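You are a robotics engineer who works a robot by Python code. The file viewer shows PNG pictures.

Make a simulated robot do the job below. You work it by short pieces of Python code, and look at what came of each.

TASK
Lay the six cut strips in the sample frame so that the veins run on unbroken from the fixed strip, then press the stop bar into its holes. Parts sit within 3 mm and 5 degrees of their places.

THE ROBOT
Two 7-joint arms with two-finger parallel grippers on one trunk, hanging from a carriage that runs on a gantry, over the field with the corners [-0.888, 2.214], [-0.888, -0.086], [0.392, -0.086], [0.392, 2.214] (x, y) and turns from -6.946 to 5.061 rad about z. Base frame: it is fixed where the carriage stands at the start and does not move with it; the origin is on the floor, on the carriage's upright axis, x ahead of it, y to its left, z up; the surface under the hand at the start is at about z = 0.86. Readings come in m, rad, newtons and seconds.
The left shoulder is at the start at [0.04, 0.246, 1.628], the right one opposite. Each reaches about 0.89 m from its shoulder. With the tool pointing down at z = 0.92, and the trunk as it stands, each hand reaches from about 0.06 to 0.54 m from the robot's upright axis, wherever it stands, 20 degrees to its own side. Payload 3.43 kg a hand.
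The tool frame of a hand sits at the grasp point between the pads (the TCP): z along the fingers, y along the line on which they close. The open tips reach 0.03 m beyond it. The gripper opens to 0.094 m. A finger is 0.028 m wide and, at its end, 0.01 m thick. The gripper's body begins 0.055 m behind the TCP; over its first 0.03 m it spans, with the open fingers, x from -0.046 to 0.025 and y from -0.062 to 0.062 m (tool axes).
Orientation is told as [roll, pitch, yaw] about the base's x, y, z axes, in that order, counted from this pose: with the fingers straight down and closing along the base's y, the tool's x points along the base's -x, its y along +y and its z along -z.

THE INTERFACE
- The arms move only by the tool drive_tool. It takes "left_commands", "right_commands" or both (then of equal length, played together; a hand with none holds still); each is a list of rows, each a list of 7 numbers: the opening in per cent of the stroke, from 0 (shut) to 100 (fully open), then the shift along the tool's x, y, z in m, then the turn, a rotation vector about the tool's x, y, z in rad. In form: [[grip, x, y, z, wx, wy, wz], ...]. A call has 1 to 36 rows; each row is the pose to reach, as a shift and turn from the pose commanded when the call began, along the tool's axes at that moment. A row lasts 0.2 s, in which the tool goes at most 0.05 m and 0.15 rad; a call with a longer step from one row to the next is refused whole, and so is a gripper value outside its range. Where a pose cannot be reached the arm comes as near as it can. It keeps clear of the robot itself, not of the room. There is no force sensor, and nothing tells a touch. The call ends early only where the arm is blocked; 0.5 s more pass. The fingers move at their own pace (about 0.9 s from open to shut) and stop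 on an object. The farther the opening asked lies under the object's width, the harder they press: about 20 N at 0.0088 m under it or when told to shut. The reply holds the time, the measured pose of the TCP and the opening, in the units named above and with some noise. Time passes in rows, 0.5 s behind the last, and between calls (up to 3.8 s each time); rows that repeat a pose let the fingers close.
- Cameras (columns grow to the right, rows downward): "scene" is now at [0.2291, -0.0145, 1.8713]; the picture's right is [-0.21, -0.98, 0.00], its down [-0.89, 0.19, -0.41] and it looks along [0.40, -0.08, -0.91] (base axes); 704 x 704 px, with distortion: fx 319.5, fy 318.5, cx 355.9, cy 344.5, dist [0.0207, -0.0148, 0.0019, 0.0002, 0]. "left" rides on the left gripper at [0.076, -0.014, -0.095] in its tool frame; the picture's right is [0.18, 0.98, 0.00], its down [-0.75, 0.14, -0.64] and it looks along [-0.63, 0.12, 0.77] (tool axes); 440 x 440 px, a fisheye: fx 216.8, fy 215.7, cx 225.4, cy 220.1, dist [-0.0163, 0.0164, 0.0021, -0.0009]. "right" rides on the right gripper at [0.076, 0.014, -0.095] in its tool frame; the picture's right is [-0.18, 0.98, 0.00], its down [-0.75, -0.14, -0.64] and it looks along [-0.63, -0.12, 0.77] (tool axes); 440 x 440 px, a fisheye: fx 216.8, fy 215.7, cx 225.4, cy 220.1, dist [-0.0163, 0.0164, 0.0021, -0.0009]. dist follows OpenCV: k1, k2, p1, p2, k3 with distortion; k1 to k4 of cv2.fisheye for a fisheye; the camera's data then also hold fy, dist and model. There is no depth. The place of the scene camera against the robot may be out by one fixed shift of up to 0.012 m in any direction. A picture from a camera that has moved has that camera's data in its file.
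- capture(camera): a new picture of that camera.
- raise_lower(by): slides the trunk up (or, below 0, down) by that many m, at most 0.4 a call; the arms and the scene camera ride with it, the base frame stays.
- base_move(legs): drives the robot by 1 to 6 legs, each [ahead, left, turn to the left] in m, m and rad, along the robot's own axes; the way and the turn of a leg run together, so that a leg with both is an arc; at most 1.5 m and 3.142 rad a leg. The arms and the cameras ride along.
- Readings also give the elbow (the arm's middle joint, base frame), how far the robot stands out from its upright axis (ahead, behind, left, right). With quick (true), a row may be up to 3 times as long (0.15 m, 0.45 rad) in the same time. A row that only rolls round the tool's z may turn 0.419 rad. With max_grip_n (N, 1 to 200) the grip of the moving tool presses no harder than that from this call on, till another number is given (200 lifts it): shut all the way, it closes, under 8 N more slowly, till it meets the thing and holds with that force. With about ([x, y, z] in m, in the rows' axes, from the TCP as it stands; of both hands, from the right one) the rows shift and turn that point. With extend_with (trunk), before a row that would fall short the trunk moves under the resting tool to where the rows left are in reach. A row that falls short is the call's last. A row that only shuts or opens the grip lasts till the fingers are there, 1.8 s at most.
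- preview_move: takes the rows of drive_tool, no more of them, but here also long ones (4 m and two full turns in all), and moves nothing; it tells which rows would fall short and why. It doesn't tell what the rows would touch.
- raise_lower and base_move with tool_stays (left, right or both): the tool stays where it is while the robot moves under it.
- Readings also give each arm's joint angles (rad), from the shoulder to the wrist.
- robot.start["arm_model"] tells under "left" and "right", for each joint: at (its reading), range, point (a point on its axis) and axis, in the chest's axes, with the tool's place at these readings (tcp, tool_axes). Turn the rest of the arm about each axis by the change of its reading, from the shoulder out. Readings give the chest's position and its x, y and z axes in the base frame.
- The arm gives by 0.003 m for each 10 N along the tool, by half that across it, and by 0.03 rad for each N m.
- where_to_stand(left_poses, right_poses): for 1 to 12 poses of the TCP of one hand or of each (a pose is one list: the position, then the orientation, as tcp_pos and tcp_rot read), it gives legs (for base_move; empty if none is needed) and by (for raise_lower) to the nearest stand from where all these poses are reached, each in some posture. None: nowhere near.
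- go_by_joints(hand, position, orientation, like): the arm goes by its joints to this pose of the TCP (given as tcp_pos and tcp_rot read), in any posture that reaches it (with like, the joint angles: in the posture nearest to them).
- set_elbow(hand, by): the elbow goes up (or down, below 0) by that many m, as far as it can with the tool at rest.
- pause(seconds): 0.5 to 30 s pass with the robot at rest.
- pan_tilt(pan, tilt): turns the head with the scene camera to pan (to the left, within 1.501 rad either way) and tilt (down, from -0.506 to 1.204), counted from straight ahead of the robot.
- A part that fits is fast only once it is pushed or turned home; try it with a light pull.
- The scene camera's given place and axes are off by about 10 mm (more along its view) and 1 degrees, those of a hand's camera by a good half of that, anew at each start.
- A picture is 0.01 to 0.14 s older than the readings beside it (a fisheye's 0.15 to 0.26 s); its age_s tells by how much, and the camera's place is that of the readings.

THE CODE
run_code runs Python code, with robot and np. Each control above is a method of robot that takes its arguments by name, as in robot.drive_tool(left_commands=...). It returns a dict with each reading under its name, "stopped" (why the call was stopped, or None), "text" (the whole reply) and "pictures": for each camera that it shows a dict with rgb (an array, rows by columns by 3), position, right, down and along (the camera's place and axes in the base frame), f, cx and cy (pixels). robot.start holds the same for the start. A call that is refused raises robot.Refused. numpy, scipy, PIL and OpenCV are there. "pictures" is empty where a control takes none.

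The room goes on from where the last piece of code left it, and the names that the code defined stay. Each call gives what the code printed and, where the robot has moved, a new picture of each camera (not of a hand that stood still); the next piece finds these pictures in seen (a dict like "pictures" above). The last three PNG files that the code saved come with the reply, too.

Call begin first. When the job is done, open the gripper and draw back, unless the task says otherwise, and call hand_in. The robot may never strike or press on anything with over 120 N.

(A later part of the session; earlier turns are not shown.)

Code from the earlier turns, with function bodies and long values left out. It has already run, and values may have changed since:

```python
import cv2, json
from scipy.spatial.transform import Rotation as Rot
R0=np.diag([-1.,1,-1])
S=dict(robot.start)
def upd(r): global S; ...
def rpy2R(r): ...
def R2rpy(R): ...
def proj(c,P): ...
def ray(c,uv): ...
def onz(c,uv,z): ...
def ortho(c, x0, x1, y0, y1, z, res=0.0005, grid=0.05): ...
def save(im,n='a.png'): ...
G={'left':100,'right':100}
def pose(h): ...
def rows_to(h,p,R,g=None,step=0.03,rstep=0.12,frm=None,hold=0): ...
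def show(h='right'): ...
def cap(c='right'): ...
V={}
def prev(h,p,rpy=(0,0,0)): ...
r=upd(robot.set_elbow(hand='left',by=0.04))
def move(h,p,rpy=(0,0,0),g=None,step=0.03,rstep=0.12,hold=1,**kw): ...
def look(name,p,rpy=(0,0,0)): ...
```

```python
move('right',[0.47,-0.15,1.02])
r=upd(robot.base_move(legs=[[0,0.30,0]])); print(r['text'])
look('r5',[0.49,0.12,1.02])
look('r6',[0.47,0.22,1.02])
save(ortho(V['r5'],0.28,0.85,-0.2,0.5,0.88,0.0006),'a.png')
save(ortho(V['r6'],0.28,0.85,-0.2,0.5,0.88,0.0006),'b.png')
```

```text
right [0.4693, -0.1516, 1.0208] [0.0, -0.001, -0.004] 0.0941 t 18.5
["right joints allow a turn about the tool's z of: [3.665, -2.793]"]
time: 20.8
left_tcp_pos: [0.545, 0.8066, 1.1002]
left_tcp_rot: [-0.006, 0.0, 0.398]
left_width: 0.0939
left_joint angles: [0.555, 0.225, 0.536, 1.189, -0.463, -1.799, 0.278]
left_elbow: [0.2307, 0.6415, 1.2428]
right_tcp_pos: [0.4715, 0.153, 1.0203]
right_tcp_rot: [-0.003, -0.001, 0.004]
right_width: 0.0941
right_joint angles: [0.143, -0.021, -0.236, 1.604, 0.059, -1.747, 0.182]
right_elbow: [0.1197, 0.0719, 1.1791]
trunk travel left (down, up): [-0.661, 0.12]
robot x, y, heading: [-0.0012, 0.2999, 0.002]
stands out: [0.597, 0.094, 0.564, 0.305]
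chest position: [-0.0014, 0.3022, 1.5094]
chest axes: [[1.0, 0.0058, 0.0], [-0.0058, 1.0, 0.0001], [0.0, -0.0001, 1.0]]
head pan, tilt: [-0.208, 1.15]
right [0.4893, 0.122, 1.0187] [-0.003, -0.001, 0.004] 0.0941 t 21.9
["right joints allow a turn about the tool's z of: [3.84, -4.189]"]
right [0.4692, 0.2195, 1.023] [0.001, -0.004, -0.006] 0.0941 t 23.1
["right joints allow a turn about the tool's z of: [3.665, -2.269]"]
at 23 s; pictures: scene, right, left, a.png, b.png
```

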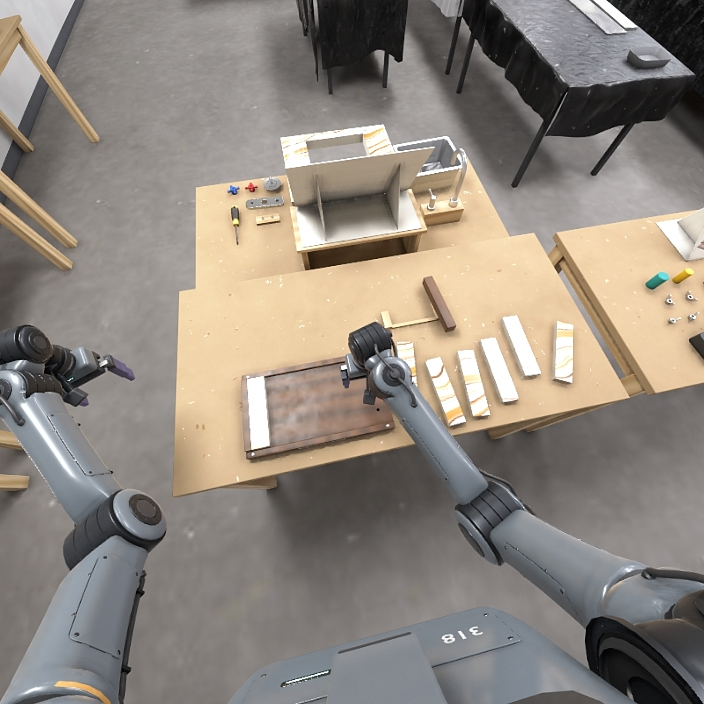

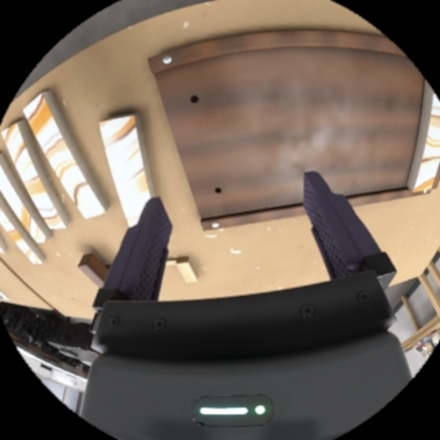

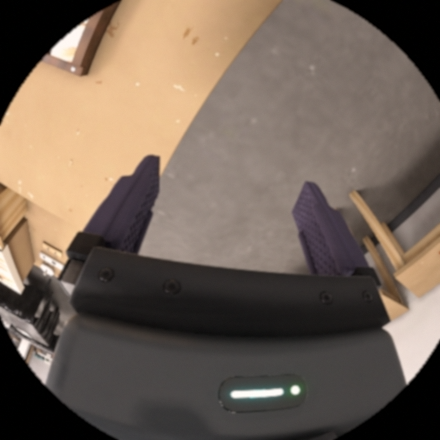

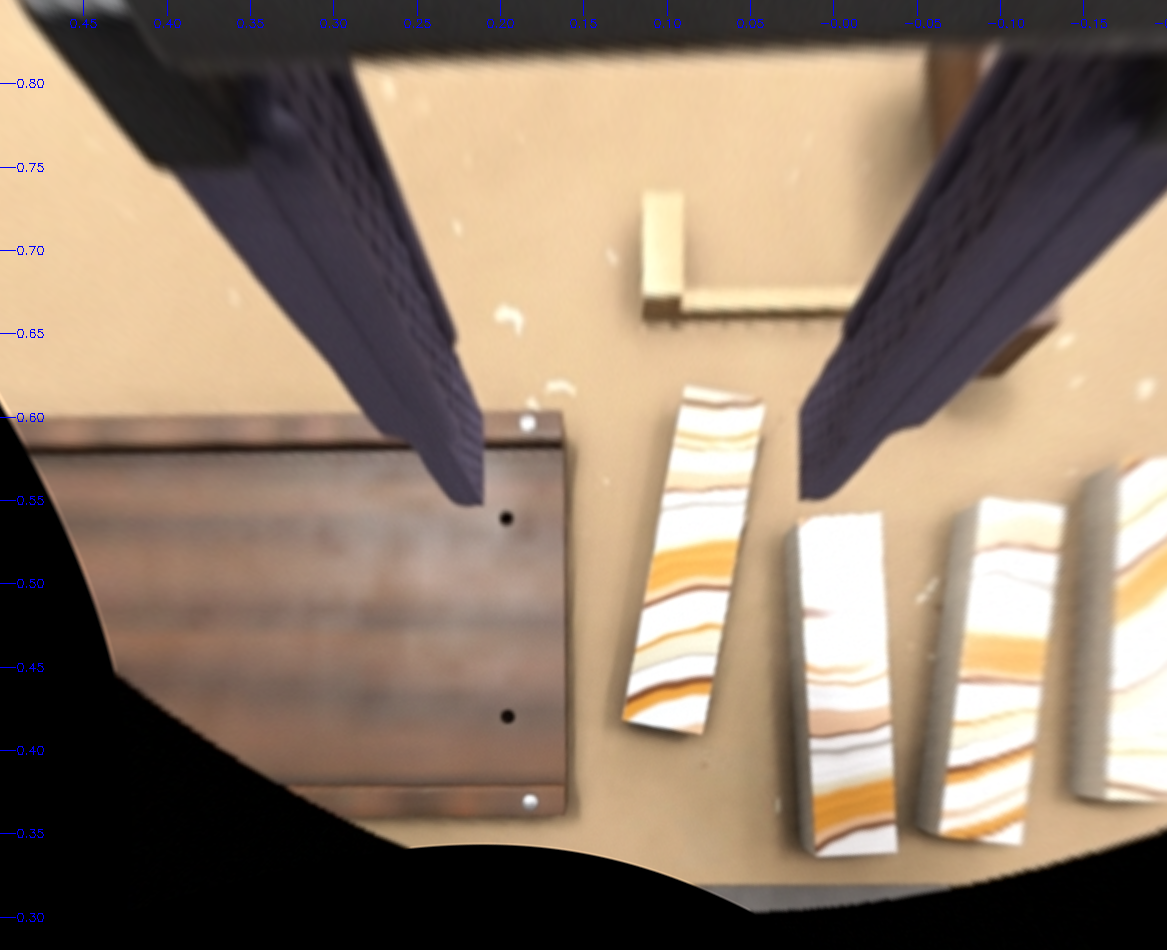

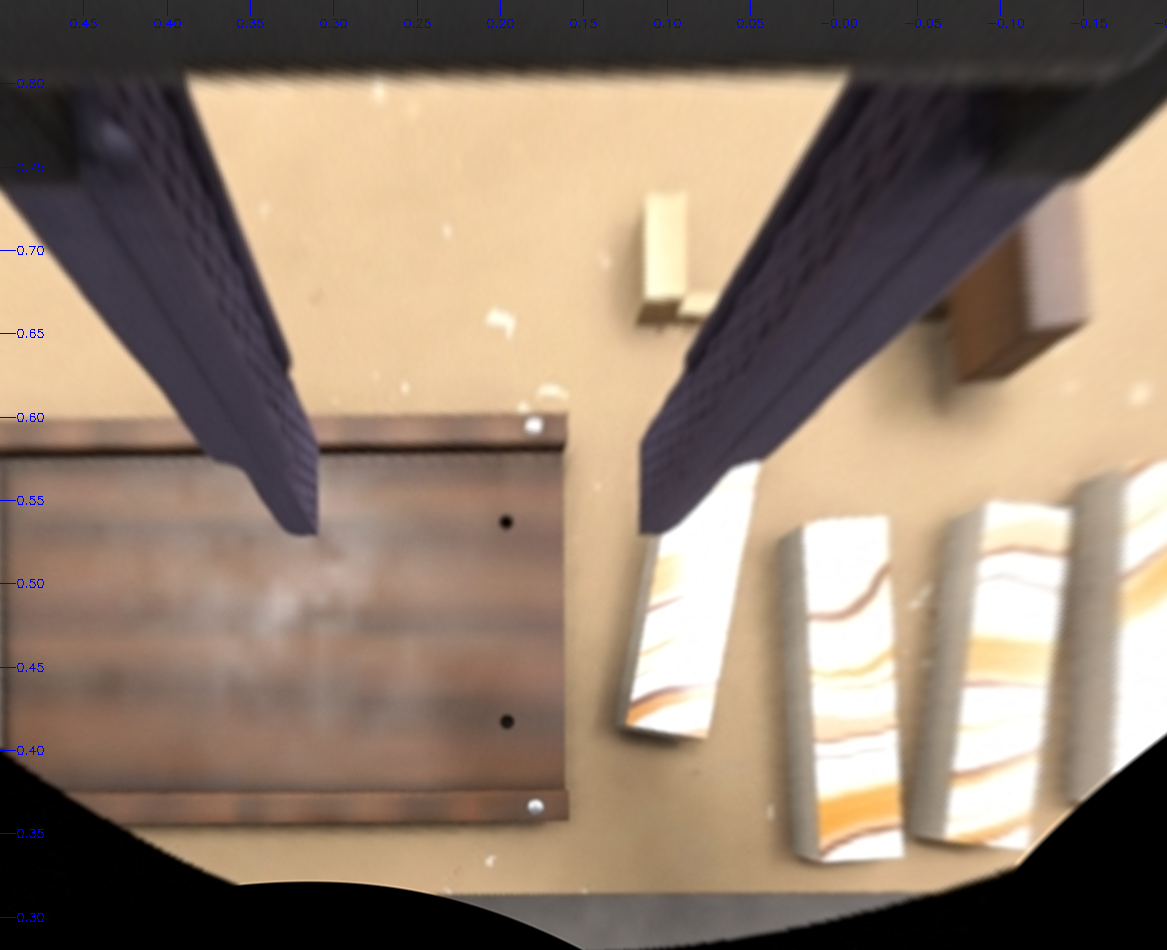

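```python
c=seen['scene']
print(onz(c,[[72,265],[75,243],[25,482],[22,445]],0))
r=upd(robot.pan_tilt(pan=1.0,tilt=0.95))
c=cap('scene')
```

```text
[[ 1.95745064e+00  1.88442921e+00  0.00000000e+00]
 [ 2.15331240e+00  1.89384339e+00 -2.22044605e-16]
 [ 5.89423355e-01  1.91136314e+00  0.00000000e+00]
 [ 7.83099980e-01  1.96390486e+00  2.22044605e-16]]
at 25 s; pictures: scene
```

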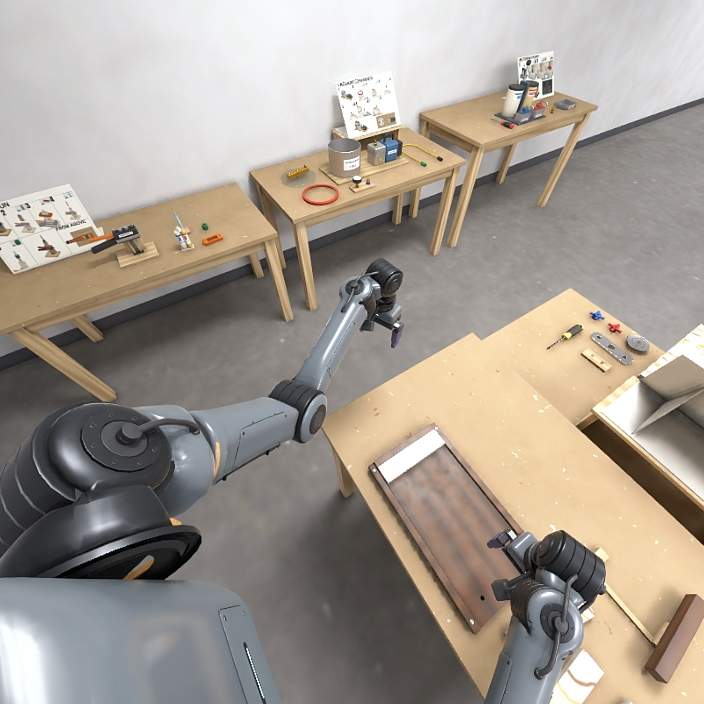

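```python
r=upd(robot.pan_tilt(pan=-0.1,tilt=1.2))
move('right',[0.47,0.12,1.02])
r=upd(robot.base_move(legs=[[0,0.32,0]]))
look('r7',[0.47,0.42,1.02])
look('r8',[0.47,0.52,1.02])
look('r9',[0.50,0.56,1.00])
for n,k in zip('abc',['r7','r8','r9']):
    save(ortho(V[k],0.30,0.65,0.1,0.7,0.89,0.0005),n+'.png')
```

```text
right [0.4706, 0.1173, 1.0193] [-0.001, 0.006, 0.005] 0.0941 t 28.0
["right joints allow a turn about the tool's z of: [3.84, -2.967]"]
right [0.4684, 0.421, 1.0213] [-0.001, -0.003, -0.003] 0.0941 t 31.2
["right joints allow a turn about the tool's z of: [3.84, -3.142]"]
right [0.4686, 0.5192, 1.0199] [-0.004, -0.004, 0.005] 0.0941 t 32.5
["right joints allow a turn about the tool's z of: [3.665, -2.443]"]
right [0.4992, 0.5594, 0.9989] [0.003, 0.006, -0.006] 0.0941 t 33.3
["right joints allow a turn about the tool's z of: [2.269, -4.712]"]
at 33 s; pictures: scene, right, left, a.png, b.png, c.png
```

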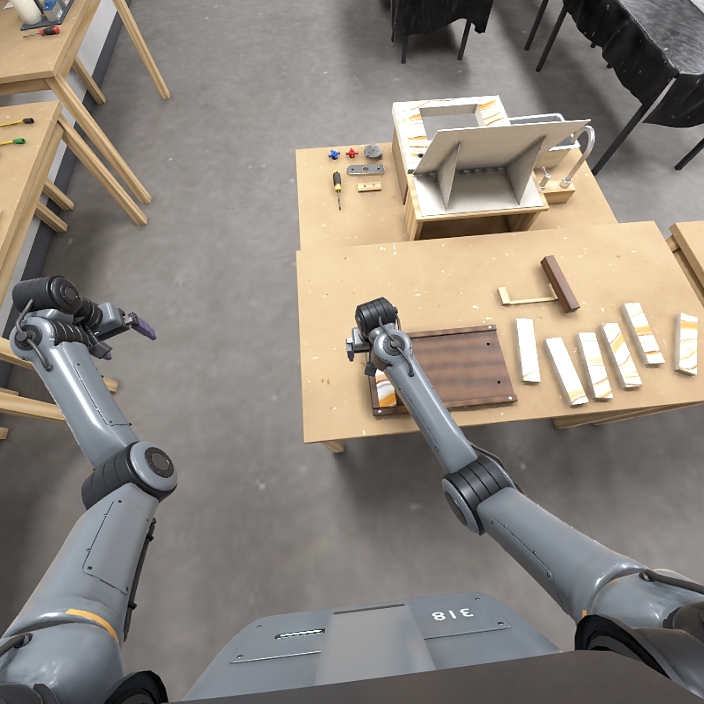

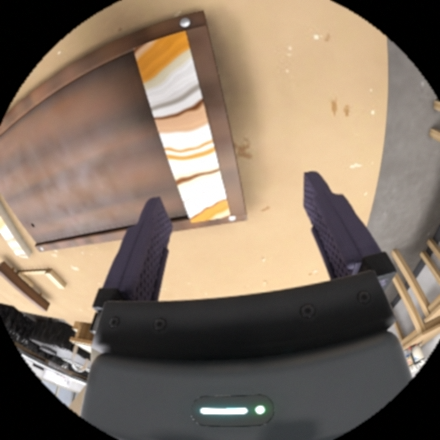

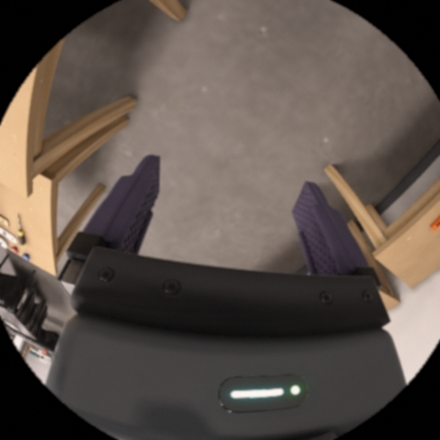

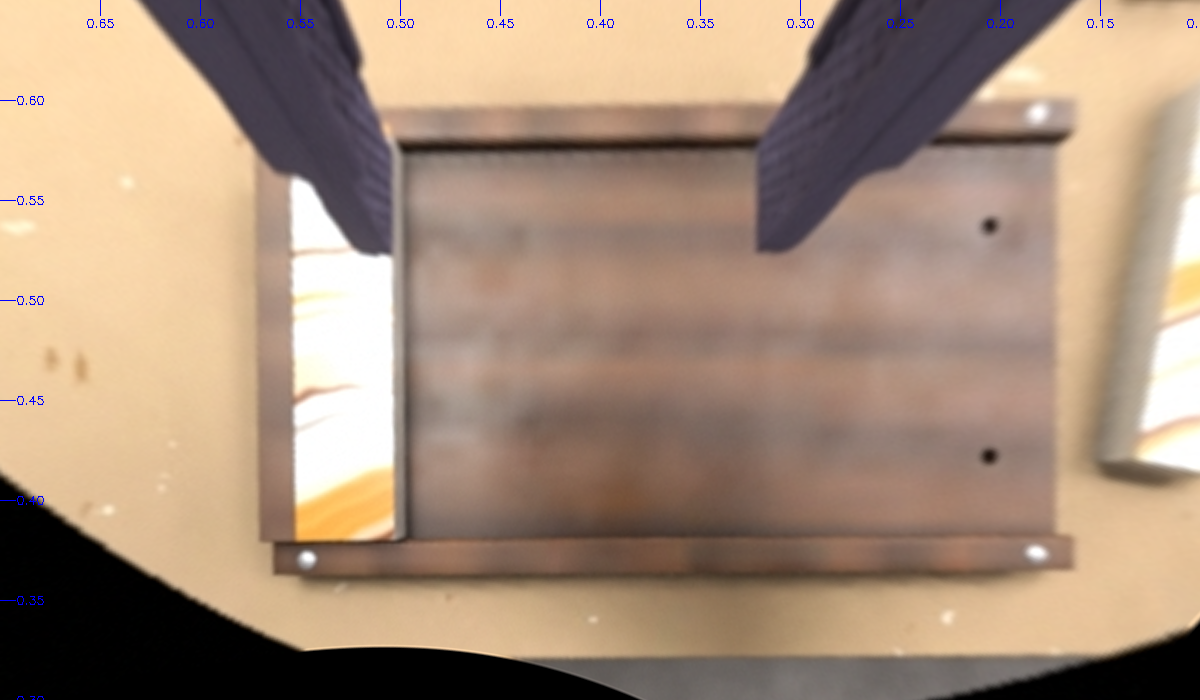

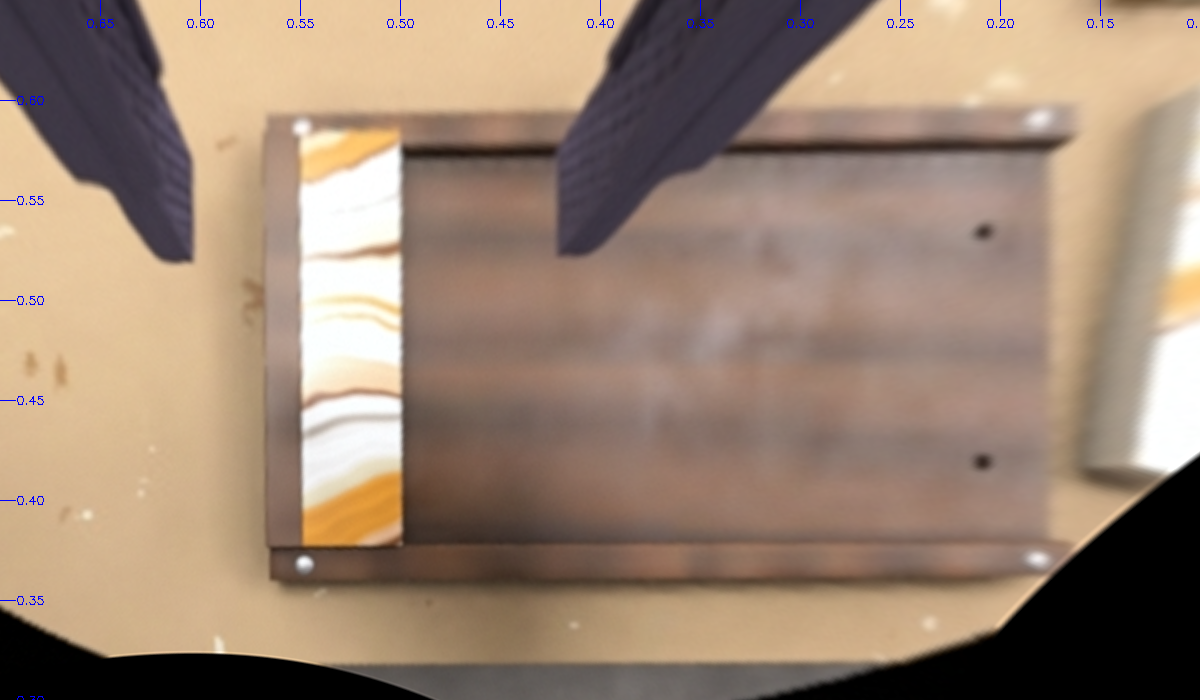

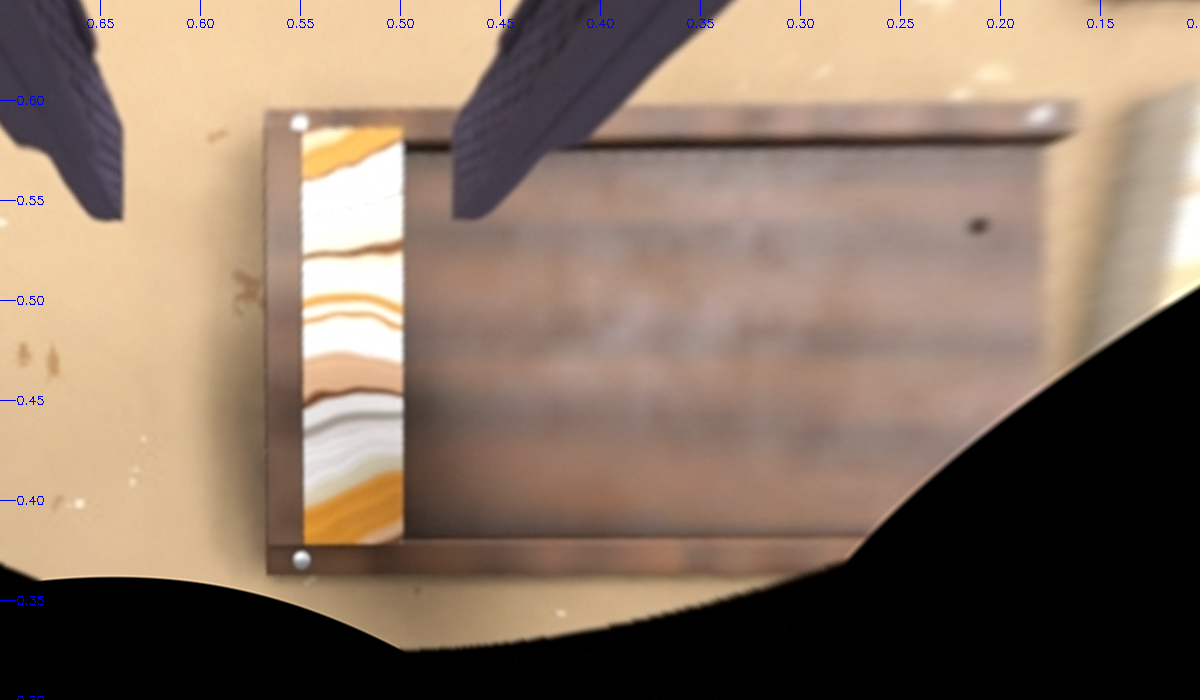

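```python
def o2w(px,x1,y1,res,z): return np.array([[x1-p[1]*res,y1-p[0]*res,z] for p in px])
ST={'X':('r9',o2w([(302,128),(403,127),(403,545),(302,544)],.65,.7,.0005,.89)),
'A':('r5',o2w([(686,386),(765,402),(703,734),(622,719)],.85,.5,.0006,.88)),
'B':('r4',o2w([(210,271),(292,267),(311,605),(230,610)],.70,.15,.0006,.88)),
'C':('r3',o2w([(393,251),(474,260),(434,598),(353,589)],.70,.15,.0006,.88)),
'D':('r1',o2w([(624,263),(722,266),(709,673),(611,670)],.70,.15,.0005,.88)),
'E':('r1',o2w([(823,135),(923,137),(903,548),(805,546)],.70,.15,.0005,.88)),
'F':('r2',o2w([(963,191),(1035,229),(877,532),(807,494)],.70,.15,.0006,.88))}
def cut(c,Q,w=150,h=600):
    u,v=np.meshgrid((np.arange(w)+.5)/w,(np.arange(h)+.5)/h);u=u[...,None];v=v[...,None]
    P=Q[0]*(1-u)*(1-v)+Q[1]*u*(1-v)+Q[2]*u*v+Q[3]*(1-u)*v
    uv=proj(c,P).astype(np.float32)
    return cv2.remap(c['rgb'],uv[...,0],uv[...,1],cv2.INTER_CUBIC)
T={k:cut(V[v],Q) for k,(v,Q) in ST.items()}
for k,(v,Q) in ST.items():
    print(k,Q.mean(0).round(4),np.linalg.norm(Q[0]-Q[1]).round(4),np.linalg.norm(Q[0]-Q[3]).round(4))
def lay(order,gap=0):
    ims=[]
    for k in order:
        im=T[k[0]] if len(k)==1 else T[k[0]][::-1,::-1]
        im=np.vstack([np.zeros((30,150,3),np.uint8),im]); cv2.putText(im,k,(60,22),0,0.8,(255,255,255),2)
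        ims+= [im,np.zeros((630,gap,3),np.uint8)]
    return np.hstack(ims)
save(lay('XABCDEF',20),'a.png')
import itertools
def edge(k,side):
    im=T[k[0]] if len(k)==1 else T[k[0]][::-1,::-1]
    e=im[:,8:16].mean(1) if side=='l' else im[:,-16:-8].mean(1)
    f=np.stack([e[:,0]-e[:,2],255-e[:,1]],1)[10:-10]; return (f-f.mean(0))/f.std(0)
keys=[a+b for a in 'ABCDEF' for b in ('','r')]
M={(a,b):np.mean(edge(a,'r')*edge(b,'l')) for a in ['X']+keys for b in keys if a[0]!=b[0]}
res=[]
for p in itertools.permutations('ABCDEF'):
    for fl in itertools.product(('','r'),repeat=6):
        o=['X']+[a+b for a,b in zip(p,fl)]
        res.append((sum(M[o[i],o[i+1]] for i in range(6)),o))
res.sort(key=lambda t:-t[0])
for s,o in res[:4]: print(round(s,2),o,[round(M[o[i],o[i+1]],2) for i in range(6)])
save(lay(res[0][1]),'b.png')
```

```text
X [0.482  0.5237 0.89  ] 0.0505 0.208
A [0.5138 0.0836 0.88  ] 0.0484 0.2035
B [ 0.437  -0.0064  0.88  ] 0.0493 0.2038
C [ 0.4453 -0.0981  0.88  ] 0.0489 0.2042
D [ 0.466  -0.1832  0.88  ] 0.049 0.2036
E [ 0.5292 -0.2818  0.88  ] 0.05 0.2057
F [ 0.4831 -0.4023  0.88  ] 0.0488 0.2045
3.65 ['X', 'B', 'Fr', 'Dr', 'A', 'E', 'C'] [np.float64(0.86), np.float64(0.07), np.float64(0.6), np.float64(0.61), np.float64(0.88), np.float64(0.62)]
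3.47 ['X', 'B', 'Er', 'Ar', 'D', 'F', 'Cr'] [np.float64(0.86), np.float64(0.47), np.float64(0.88), np.float64(0.61), np.float64(0.6), np.float64(0.04)]
3.47 ['X', 'B', 'Cr', 'Er', 'Ar', 'D', 'F'] [np.float64(0.86), np.float64(-0.11), np.float64(0.62), np.float64(0.88), np.float64(0.61), np.float64(0.6)]
3.26 ['X', 'B', 'Er', 'Ar', 'D', 'F', 'C'] [np.float64(0.86), np.float64(0.47), np.float64(0.88), np.float64(0.61), np.float64(0.6), np.float64(-0.17)]
at 33 s; pictures: a.png, b.png
```

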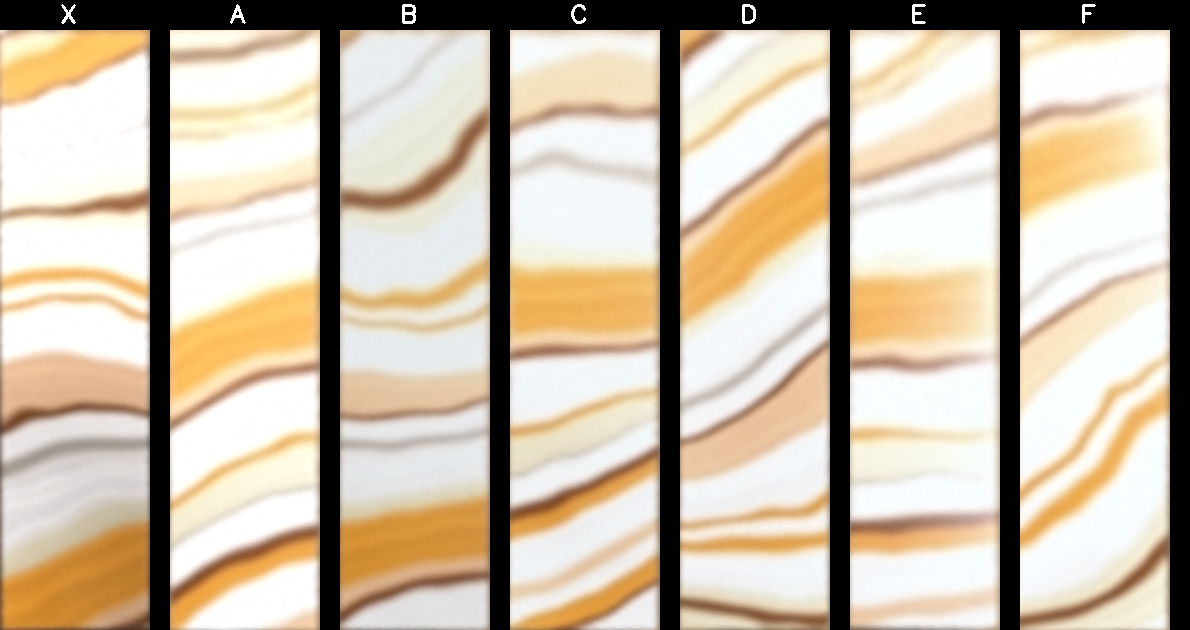

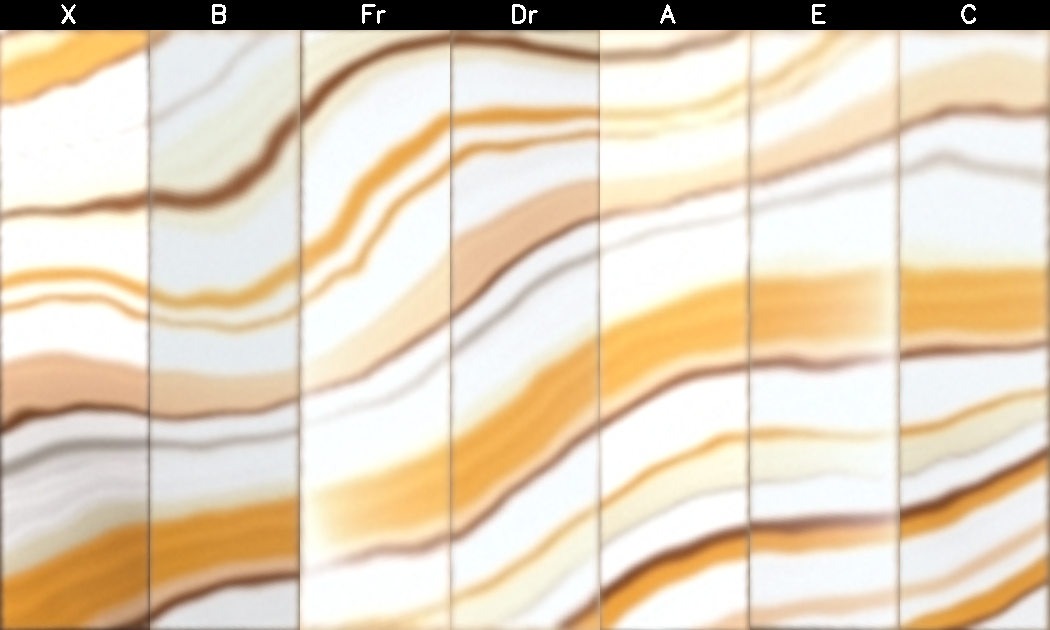

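```python
move('right',[0.48,0.42,1.02])
r=upd(robot.base_move(legs=[[0,-0.20,0]]))
def look(name,p,rpy=(0,0,0),rstep=0.14):
    move('right',p,rpy,hold=3,rstep=rstep); V[name]=cap(); V[name]['tcp']=pose('right'); return V[name]
look('c0',[0.50,0.21,0.98])
look('c1',[0.48,0.22,1.0],(0,0,0.8))
look('c2',[0.48,0.22,0.99],(0,0,1.57))
look('c3',[0.48,0.21,1.0],(0,0,2.3))
look('c4',[0.47,0.19,1.0],(0,0,2.9))
print(S['right_joint angles'])
look('c5',[0.48,0.19,1.04],(0,0,1.5))
look('c6',[0.48,0.19,1.04],(0,0,0))
look('c7',[0.48,0.19,1.0],(0,0,-0.8))
look('c8',[0.48,0.19,1.0],(0,0,-1.57))
look('c9',[0.48,0.19,1.0],(0,0,-2.4))
look('c10',[0.48,0.22,0.98],(0,0,-1.2))
look('c11',[0.44,0.21,0.99],(0,0.35,0))
ks=['c%d'%i for i in range(12)]
save(np.vstack([np.hstack([V[k]['rgb'] for k in ks[i*4:i*4+4]]) for i in range(3)]))
```

```text
right [0.4832, 0.421, 1.0203] [0.001, 0.005, 0.006] 0.0941 t 34.9
["right joints allow a turn about the tool's z of: [3.84, -4.014]"]
right [0.5008, 0.2083, 0.9799] [-0.003, -0.003, -0.003] 0.0941 t 37.8
["right joints allow a turn about the tool's z of: [4.363, -4.363]"]
right [0.4798, 0.2222, 0.9998] [0.004, -0.004, 0.797] 0.0941 t 39.7
["right joints allow a turn about the tool's z of: [4.712, -3.316]"]
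right [0.4796, 0.2174, 0.9899] [-0.002, 0.005, 1.574] 0.0941 t 41.6
["right joints allow a turn about the tool's z of: [5.585, -2.618]"]
right [0.4799, 0.2115, 1.0007] [-0.001, -0.003, 2.302] 0.0941 t 43.5
["right joints allow a turn about the tool's z of: [6.283, -1.745]"]
right [0.4704, 0.1895, 0.9993] [-0.001, -0.001, 2.896] 0.0941 t 45.2
["right joints allow a turn about the tool's z of: [6.283, -1.222]"]
[0.248, -0.101, 0.309, 1.426, -1.211, -1.752, -1.97]
right [0.4786, 0.1893, 1.0384] [0.003, 0.0, 1.501] 0.0941 t 47.9
["right joints allow a turn about the tool's z of: [0.698, -1.396]"]
right [0.4812, 0.1907, 1.0397] [-0.002, 0.002, 0.268] 0.0941 t 51.3
["right hand out of reach, approached as far as the arm can: row 10 (row 10: the arm would meet the robot's body; short by 0.0 m and 0.14 rad)", "right joints allow a turn about the tool's z of: [0.0, -3.491]"]
right [0.4814, 0.1905, 1.0398] [-0.001, 0.002, 0.273] 0.0941 t 51.6
["right hand out of reach, approached as far as the arm can: row 1 (row 1: the arm would meet the robot's body; short by 0.005 m and 0.122 rad)", "right joints allow a turn about the tool's z of: [0.0, -3.491]"]
right [0.4814, 0.1905, 1.0399] [-0.003, 0.002, 0.267] 0.0941 t 51.9
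["right hand out of reach, approached as far as the arm can: row 1 (row 1: the arm would meet the robot's body; short by 0.003 m and 0.14 rad)", "right joints allow a turn about the tool's z of: [0.0, -3.491]"]
right [0.4814, 0.1905, 1.0398] [-0.003, 0.002, 0.265] 0.0941 t 52.2
["right hand out of reach, approached as far as the arm can: row 1 (row 1: the arm would meet the robot's body; short by 0.002 m and 0.14 rad)", "right joints allow a turn about the tool's z of: [0.0, -3.491]"]
right [0.4815, 0.1904, 1.0398] [-0.003, 0.002, 0.265] 0.0941 t 52.5
["right hand out of reach, approached as far as the arm can: row 1 (row 1: the arm would meet the robot's body; short by 0.006 m and 0.14 rad)", "right joints allow a turn about the tool's z of: [0.0, -3.491]"]
right [0.4815, 0.1904, 1.0398] [-0.003, 0.002, 0.265] 0.0941 t 52.8
["right hand out of reach, approached as far as the arm can: row 1 (row 1: the arm would meet the robot's body; short by 0.017 m and 0.105 rad)", "right joints allow a turn about the tool's z of: [0.0, -3.491]"]
at 53 s; pictures: scene, right, left, a.png
```

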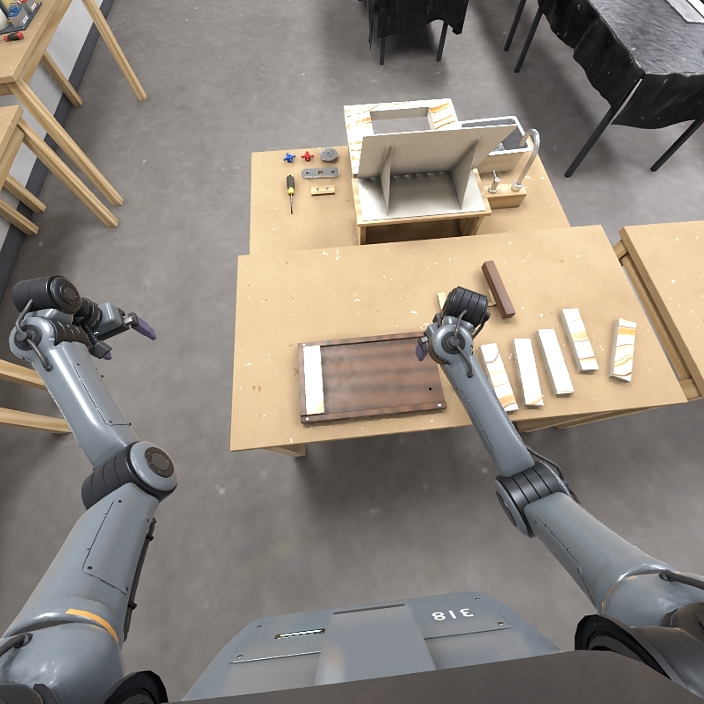

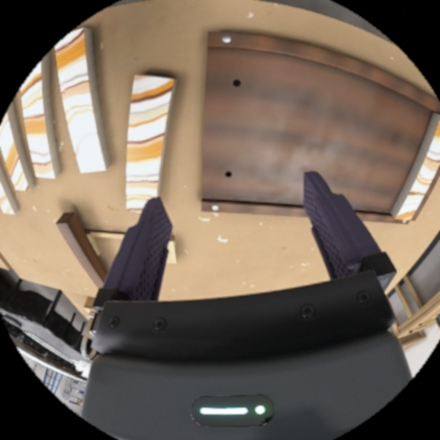

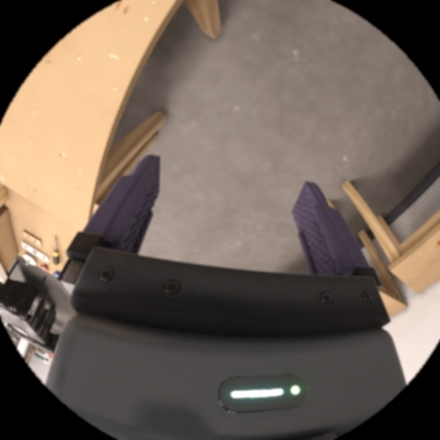

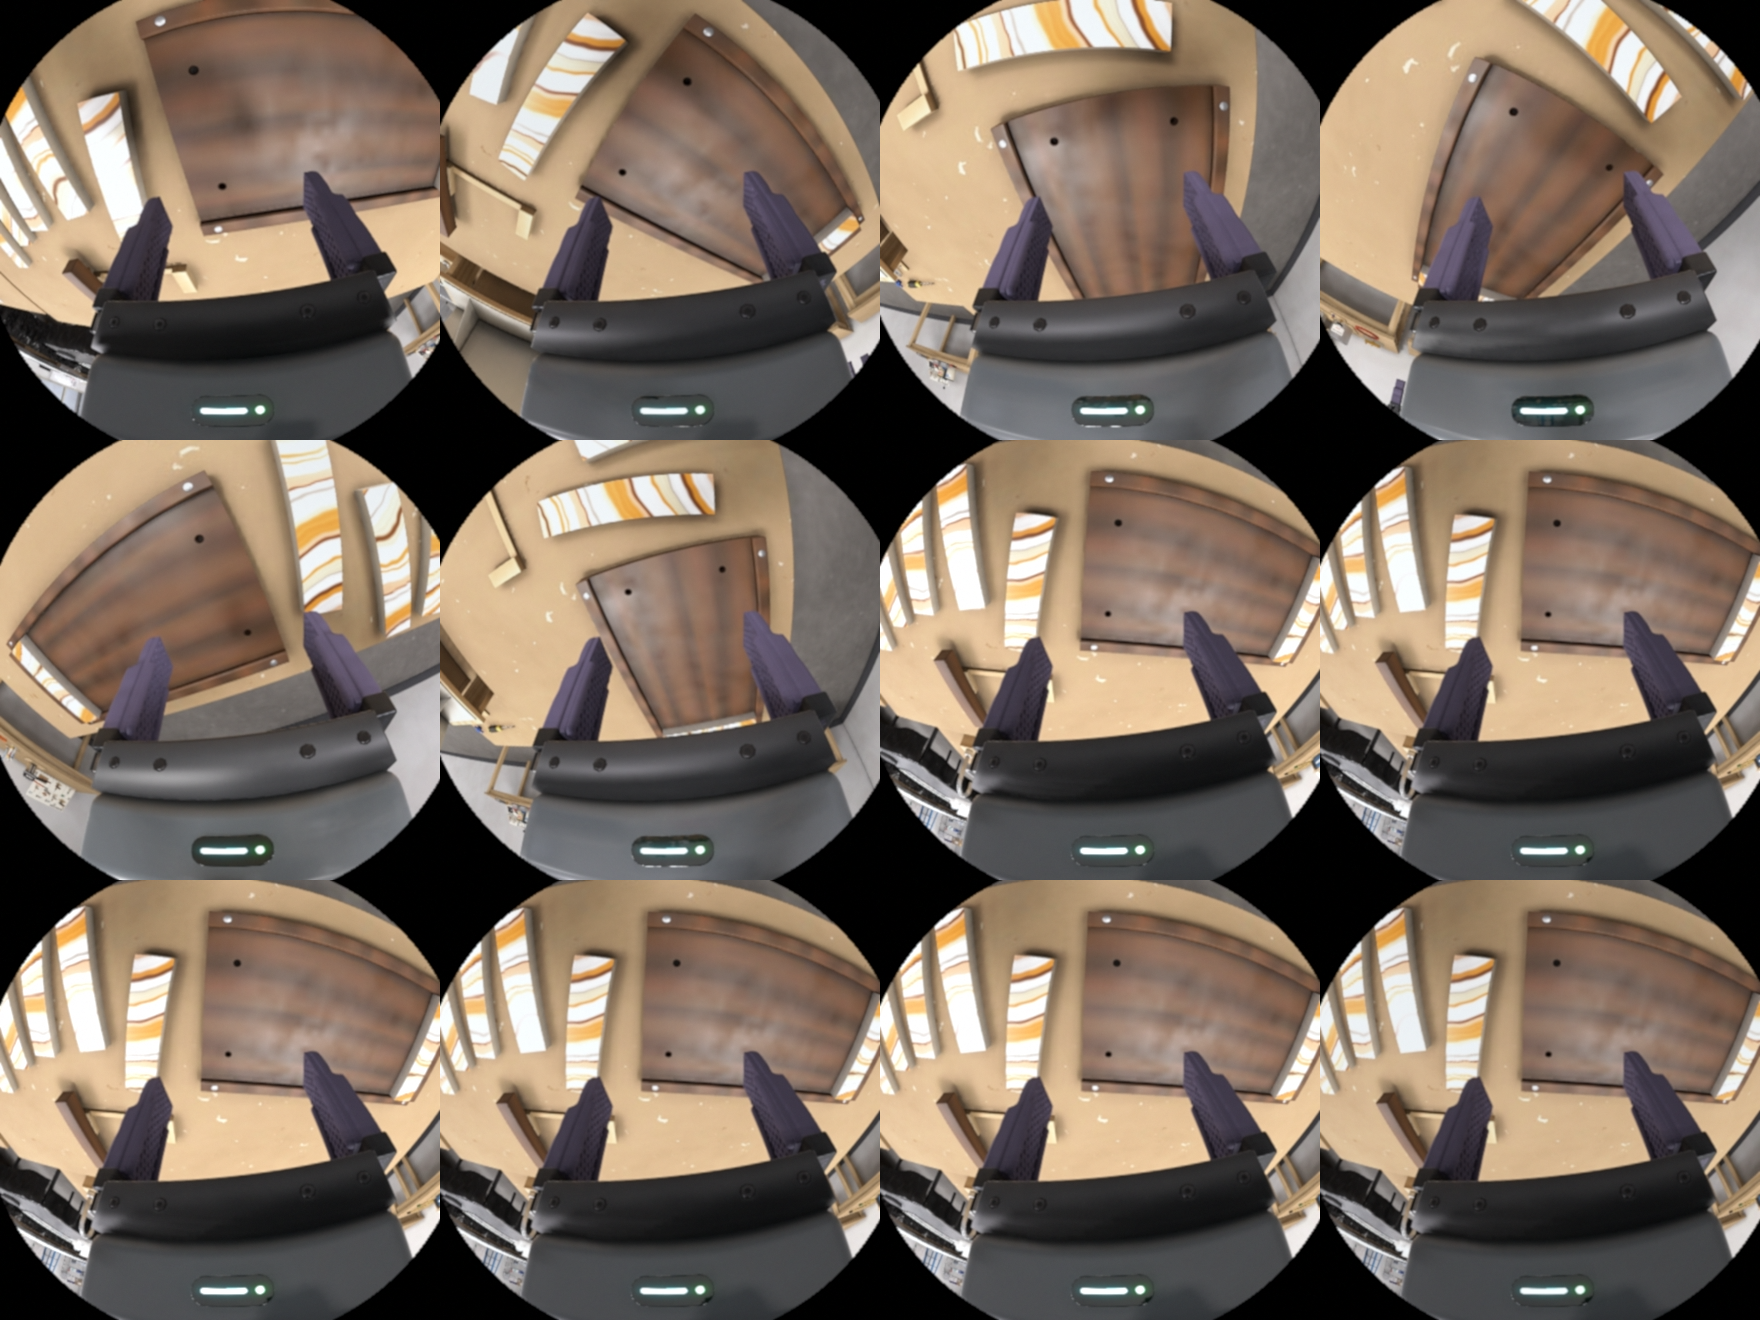

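```python
print(S['right_joint angles'],S['right_elbow'])
class Short(Exception): pass
def chk(r):
    ex=[l for l in r['text'].split('\n') if l.split(':')[0] not in robot.start and 'allow a turn' not in l]
    if ex: print(ex)
    if r.get('stopped') or any('out of reach' in l for l in ex): raise Short(str(ex))
def move(h,p,rpy=(0,0,0),g=None,step=0.03,rstep=0.12,hold=1,**kw):
    R=rpy2R(rpy) if np.shape(rpy)==(3,) else rpy
    rows=rows_to(h,p,R,g,step,rstep,hold=hold)
    if g is not None: G[h]=g
    r=upd(robot.drive_tool(**{h+'_commands':rows},**kw)); show(h); chk(r)
    return r
move('right',[0.56,0.19,1.02],(0,0,0.3))
print(S['right_joint angles'],S['right_elbow'])
r=upd(robot.set_elbow(hand='right',by=0.04)); print(S['right_joint angles'],S['right_elbow']); chk(r)
```

```text
[0.239, 0.143, -0.33, 1.576, 0.836, -1.852, -0.787] [0.145, 0.1424, 1.188]
right [0.5602, 0.1891, 1.0194] [0.001, -0.001, 0.3] 0.0941 t 54.1
[0.449, -0.016, -0.154, 1.189, 0.712, -1.653, -0.867] [0.2116, 0.1901, 1.2144]
[0.621, -0.152, -0.012, 0.929, 1.408, -1.456, -1.613] [0.2557, 0.2332, 1.2555]
at 55 s; pictures: scene, right
```

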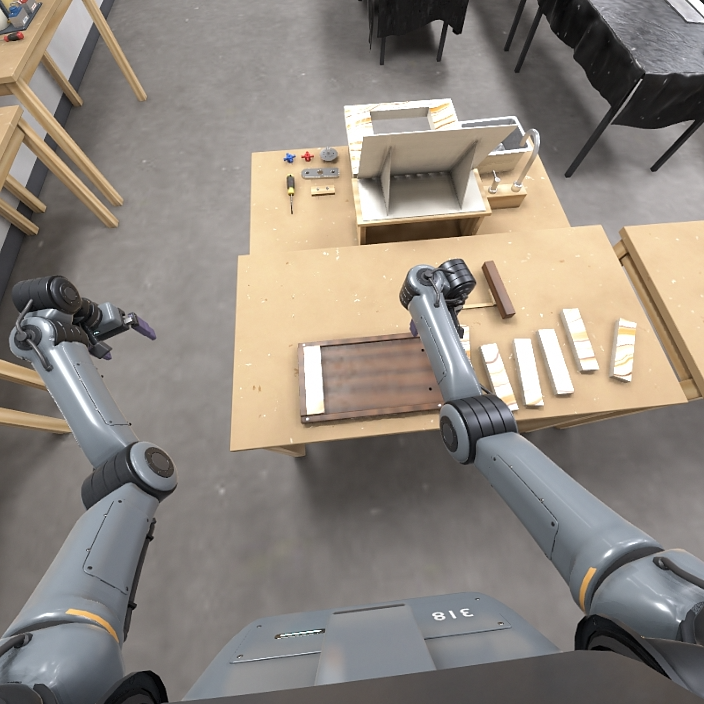

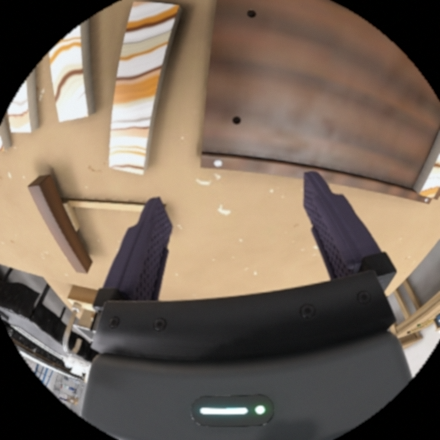

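```python
from scipy.optimize import least_squares
AM=robot.start['arm_model']['right']
def fk(q):
    R=np.eye(3);t=np.zeros(3)
    for a,p,q0,qi in zip(AM['axis'],AM['point'],AM['at'],q):
        a=np.array(a)/np.linalg.norm(a);p=np.array(p)
        Ri=Rot.from_rotvec(a*(qi-q0)).as_matrix()
        t=t+R@(p-Ri@p);R=R@Ri
    return R@np.array(AM['tcp'])+t, R@np.array(AM['tool_axes']).T
def ik(p,R,chest,q0=(0.3,0,0,1.4,0,-1.7,0),w5=0.02):
    def f(q):
        pp,RR=fk(q)
        return np.r_[pp+chest-p,0.3*Rot.from_matrix(RR@R.T).as_rotvec(),w5*q[4]]
    s=least_squares(f,q0);return s.x,np.linalg.norm(s.fun[:6])
print(fk(S['right_joint angles'])[0]+S['chest position'],S['right_tcp_pos'])
for cx,cz in [(0,1.509),(-0.04,1.509),(-0.04,1.47),(-0.06,1.45),(-0.08,1.42)]:
    for z in (0.89,1.0):
        q,e=ik(np.array([0.48,-0.246,z]),R0,np.array([cx,0,cz]));print(cx,cz,z,q.round(2),round(e,4))
r=upd(robot.set_elbow(hand='right',by=-0.08)); print(S['right_joint angles'],S['right_elbow'])
```

```text
[0.56011361 0.19043329 1.01956497] [0.5599, 0.1895, 1.0192]
0 1.509 0.89 [ 0.18 -0.   -0.    1.19 -0.   -1.37  0.  ] 0.0
0 1.509 1.0 [ 0.14  0.   -0.    1.55  0.   -1.69  0.  ] 0.0
-0.04 1.509 0.89 [ 0.32 -0.   -0.    1.    0.   -1.33  0.  ] 0.0
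-0.04 1.509 1.0 [ 0.26 -0.   -0.    1.4  -0.   -1.66  0.  ] 0.0
-0.04 1.47 0.89 [ 0.28 -0.   -0.    1.17  0.   -1.45  0.  ] 0.0
-0.04 1.47 1.0 [ 0.27 -0.   -0.    1.5  -0.   -1.76  0.  ] 0.0
-0.06 1.45 0.89 [ 0.34 -0.   -0.    1.15  0.   -1.49  0.  ] 0.0
-0.06 1.45 1.0 [ 0.33 -0.   -0.    1.46 -0.   -1.79  0.  ] 0.0
-0.08 1.42 0.89 [ 0.4  -0.   -0.    1.15 -0.   -1.55  0.  ] 0.0
-0.08 1.42 1.0 [ 0.41 -0.   -0.    1.44 -0.   -1.85  0.  ] 0.0
[0.414, -0.005, -0.11, 1.243, 0.433, -1.662, -0.632] [0.2027, 0.1874, 1.2086]
at 57 s; pictures: scene
```

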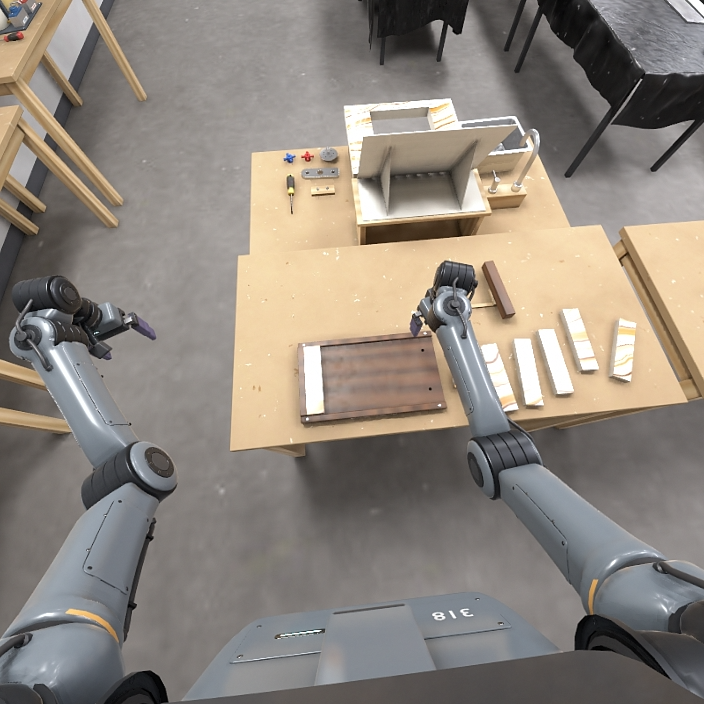

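```python
def gj(p,rpy=(0,0,0),q0=None):
    ch=np.array(S['chest position'])
    q,e=ik(np.array(p),rpy2R(rpy),ch,q0=q0 if q0 is not None else (0.3,0,0,1.4,0,-1.7,-rpy[2]))
    print('like',q.round(2),round(e,4))
    r=upd(robot.go_by_joints(hand='right',position=[float(x) for x in p],orientation=[float(x) for x in rpy],like=[float(x) for x in q]))
    show();print(S['right_joint angles']);chk(r)
r=upd(robot.base_move(legs=[[-0.03,0,0]]))
gj([0.50,0.19,1.01])
look('c7',[0.48,0.19,1.0],(0,0,-0.8))
look('c8',[0.48,0.19,1.0],(0,0,-1.57))
look('c9',[0.48,0.19,1.0],(0,0,-2.4))
print(S['right_joint angles'])
look('c10',[0.48,0.22,0.96],(0,0,-1.2))
look('c11',[0.46,0.21,0.96],(0,-0.35,0))
look('c12',[0.47,0.20,0.945],(0,0,0))
print(S['right_joint angles'])
ks=['c%d'%i for i in range(7,13)]
save(np.vstack([np.hstack([V[k]['rgb'] for k in ks[i*3:i*3+3]]) for i in range(2)]))
```

```text
like [ 0.3  -0.01 -0.02  1.38  0.   -1.68  0.02] 0.0
right [0.4994, 0.1914, 1.0092] [-0.001, -0.002, -0.004] 0.0941 t 59.6
[0.304, 0.002, -0.077, 1.37, 0.236, -1.674, -0.162]
right [0.4812, 0.1885, 0.9997] [-0.003, 0.004, -0.798] 0.0941 t 61.5
right [0.4799, 0.19, 1.002] [0.002, 0.002, -1.572] 0.0941 t 63.4
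right [0.4787, 0.1901, 0.9985] [0.003, 0.004, -2.395] 0.0941 t 65.3
[0.37, -0.007, -0.25, 1.244, 1.225, -1.658, 1.403]
right [0.4792, 0.2205, 0.9615] [-0.003, 0.0, -1.199] 0.0941 t 67.9
right [0.4603, 0.2099, 0.9582] [0.0, -0.351, -0.001] 0.0941 t 70.3
right [0.4701, 0.2003, 0.9462] [-0.003, -0.001, 0.001] 0.0941 t 71.6
[0.216, -0.005, -0.042, 1.309, -0.03, -1.525, 0.07]
at 72 s; pictures: scene, right, left, a.png
```

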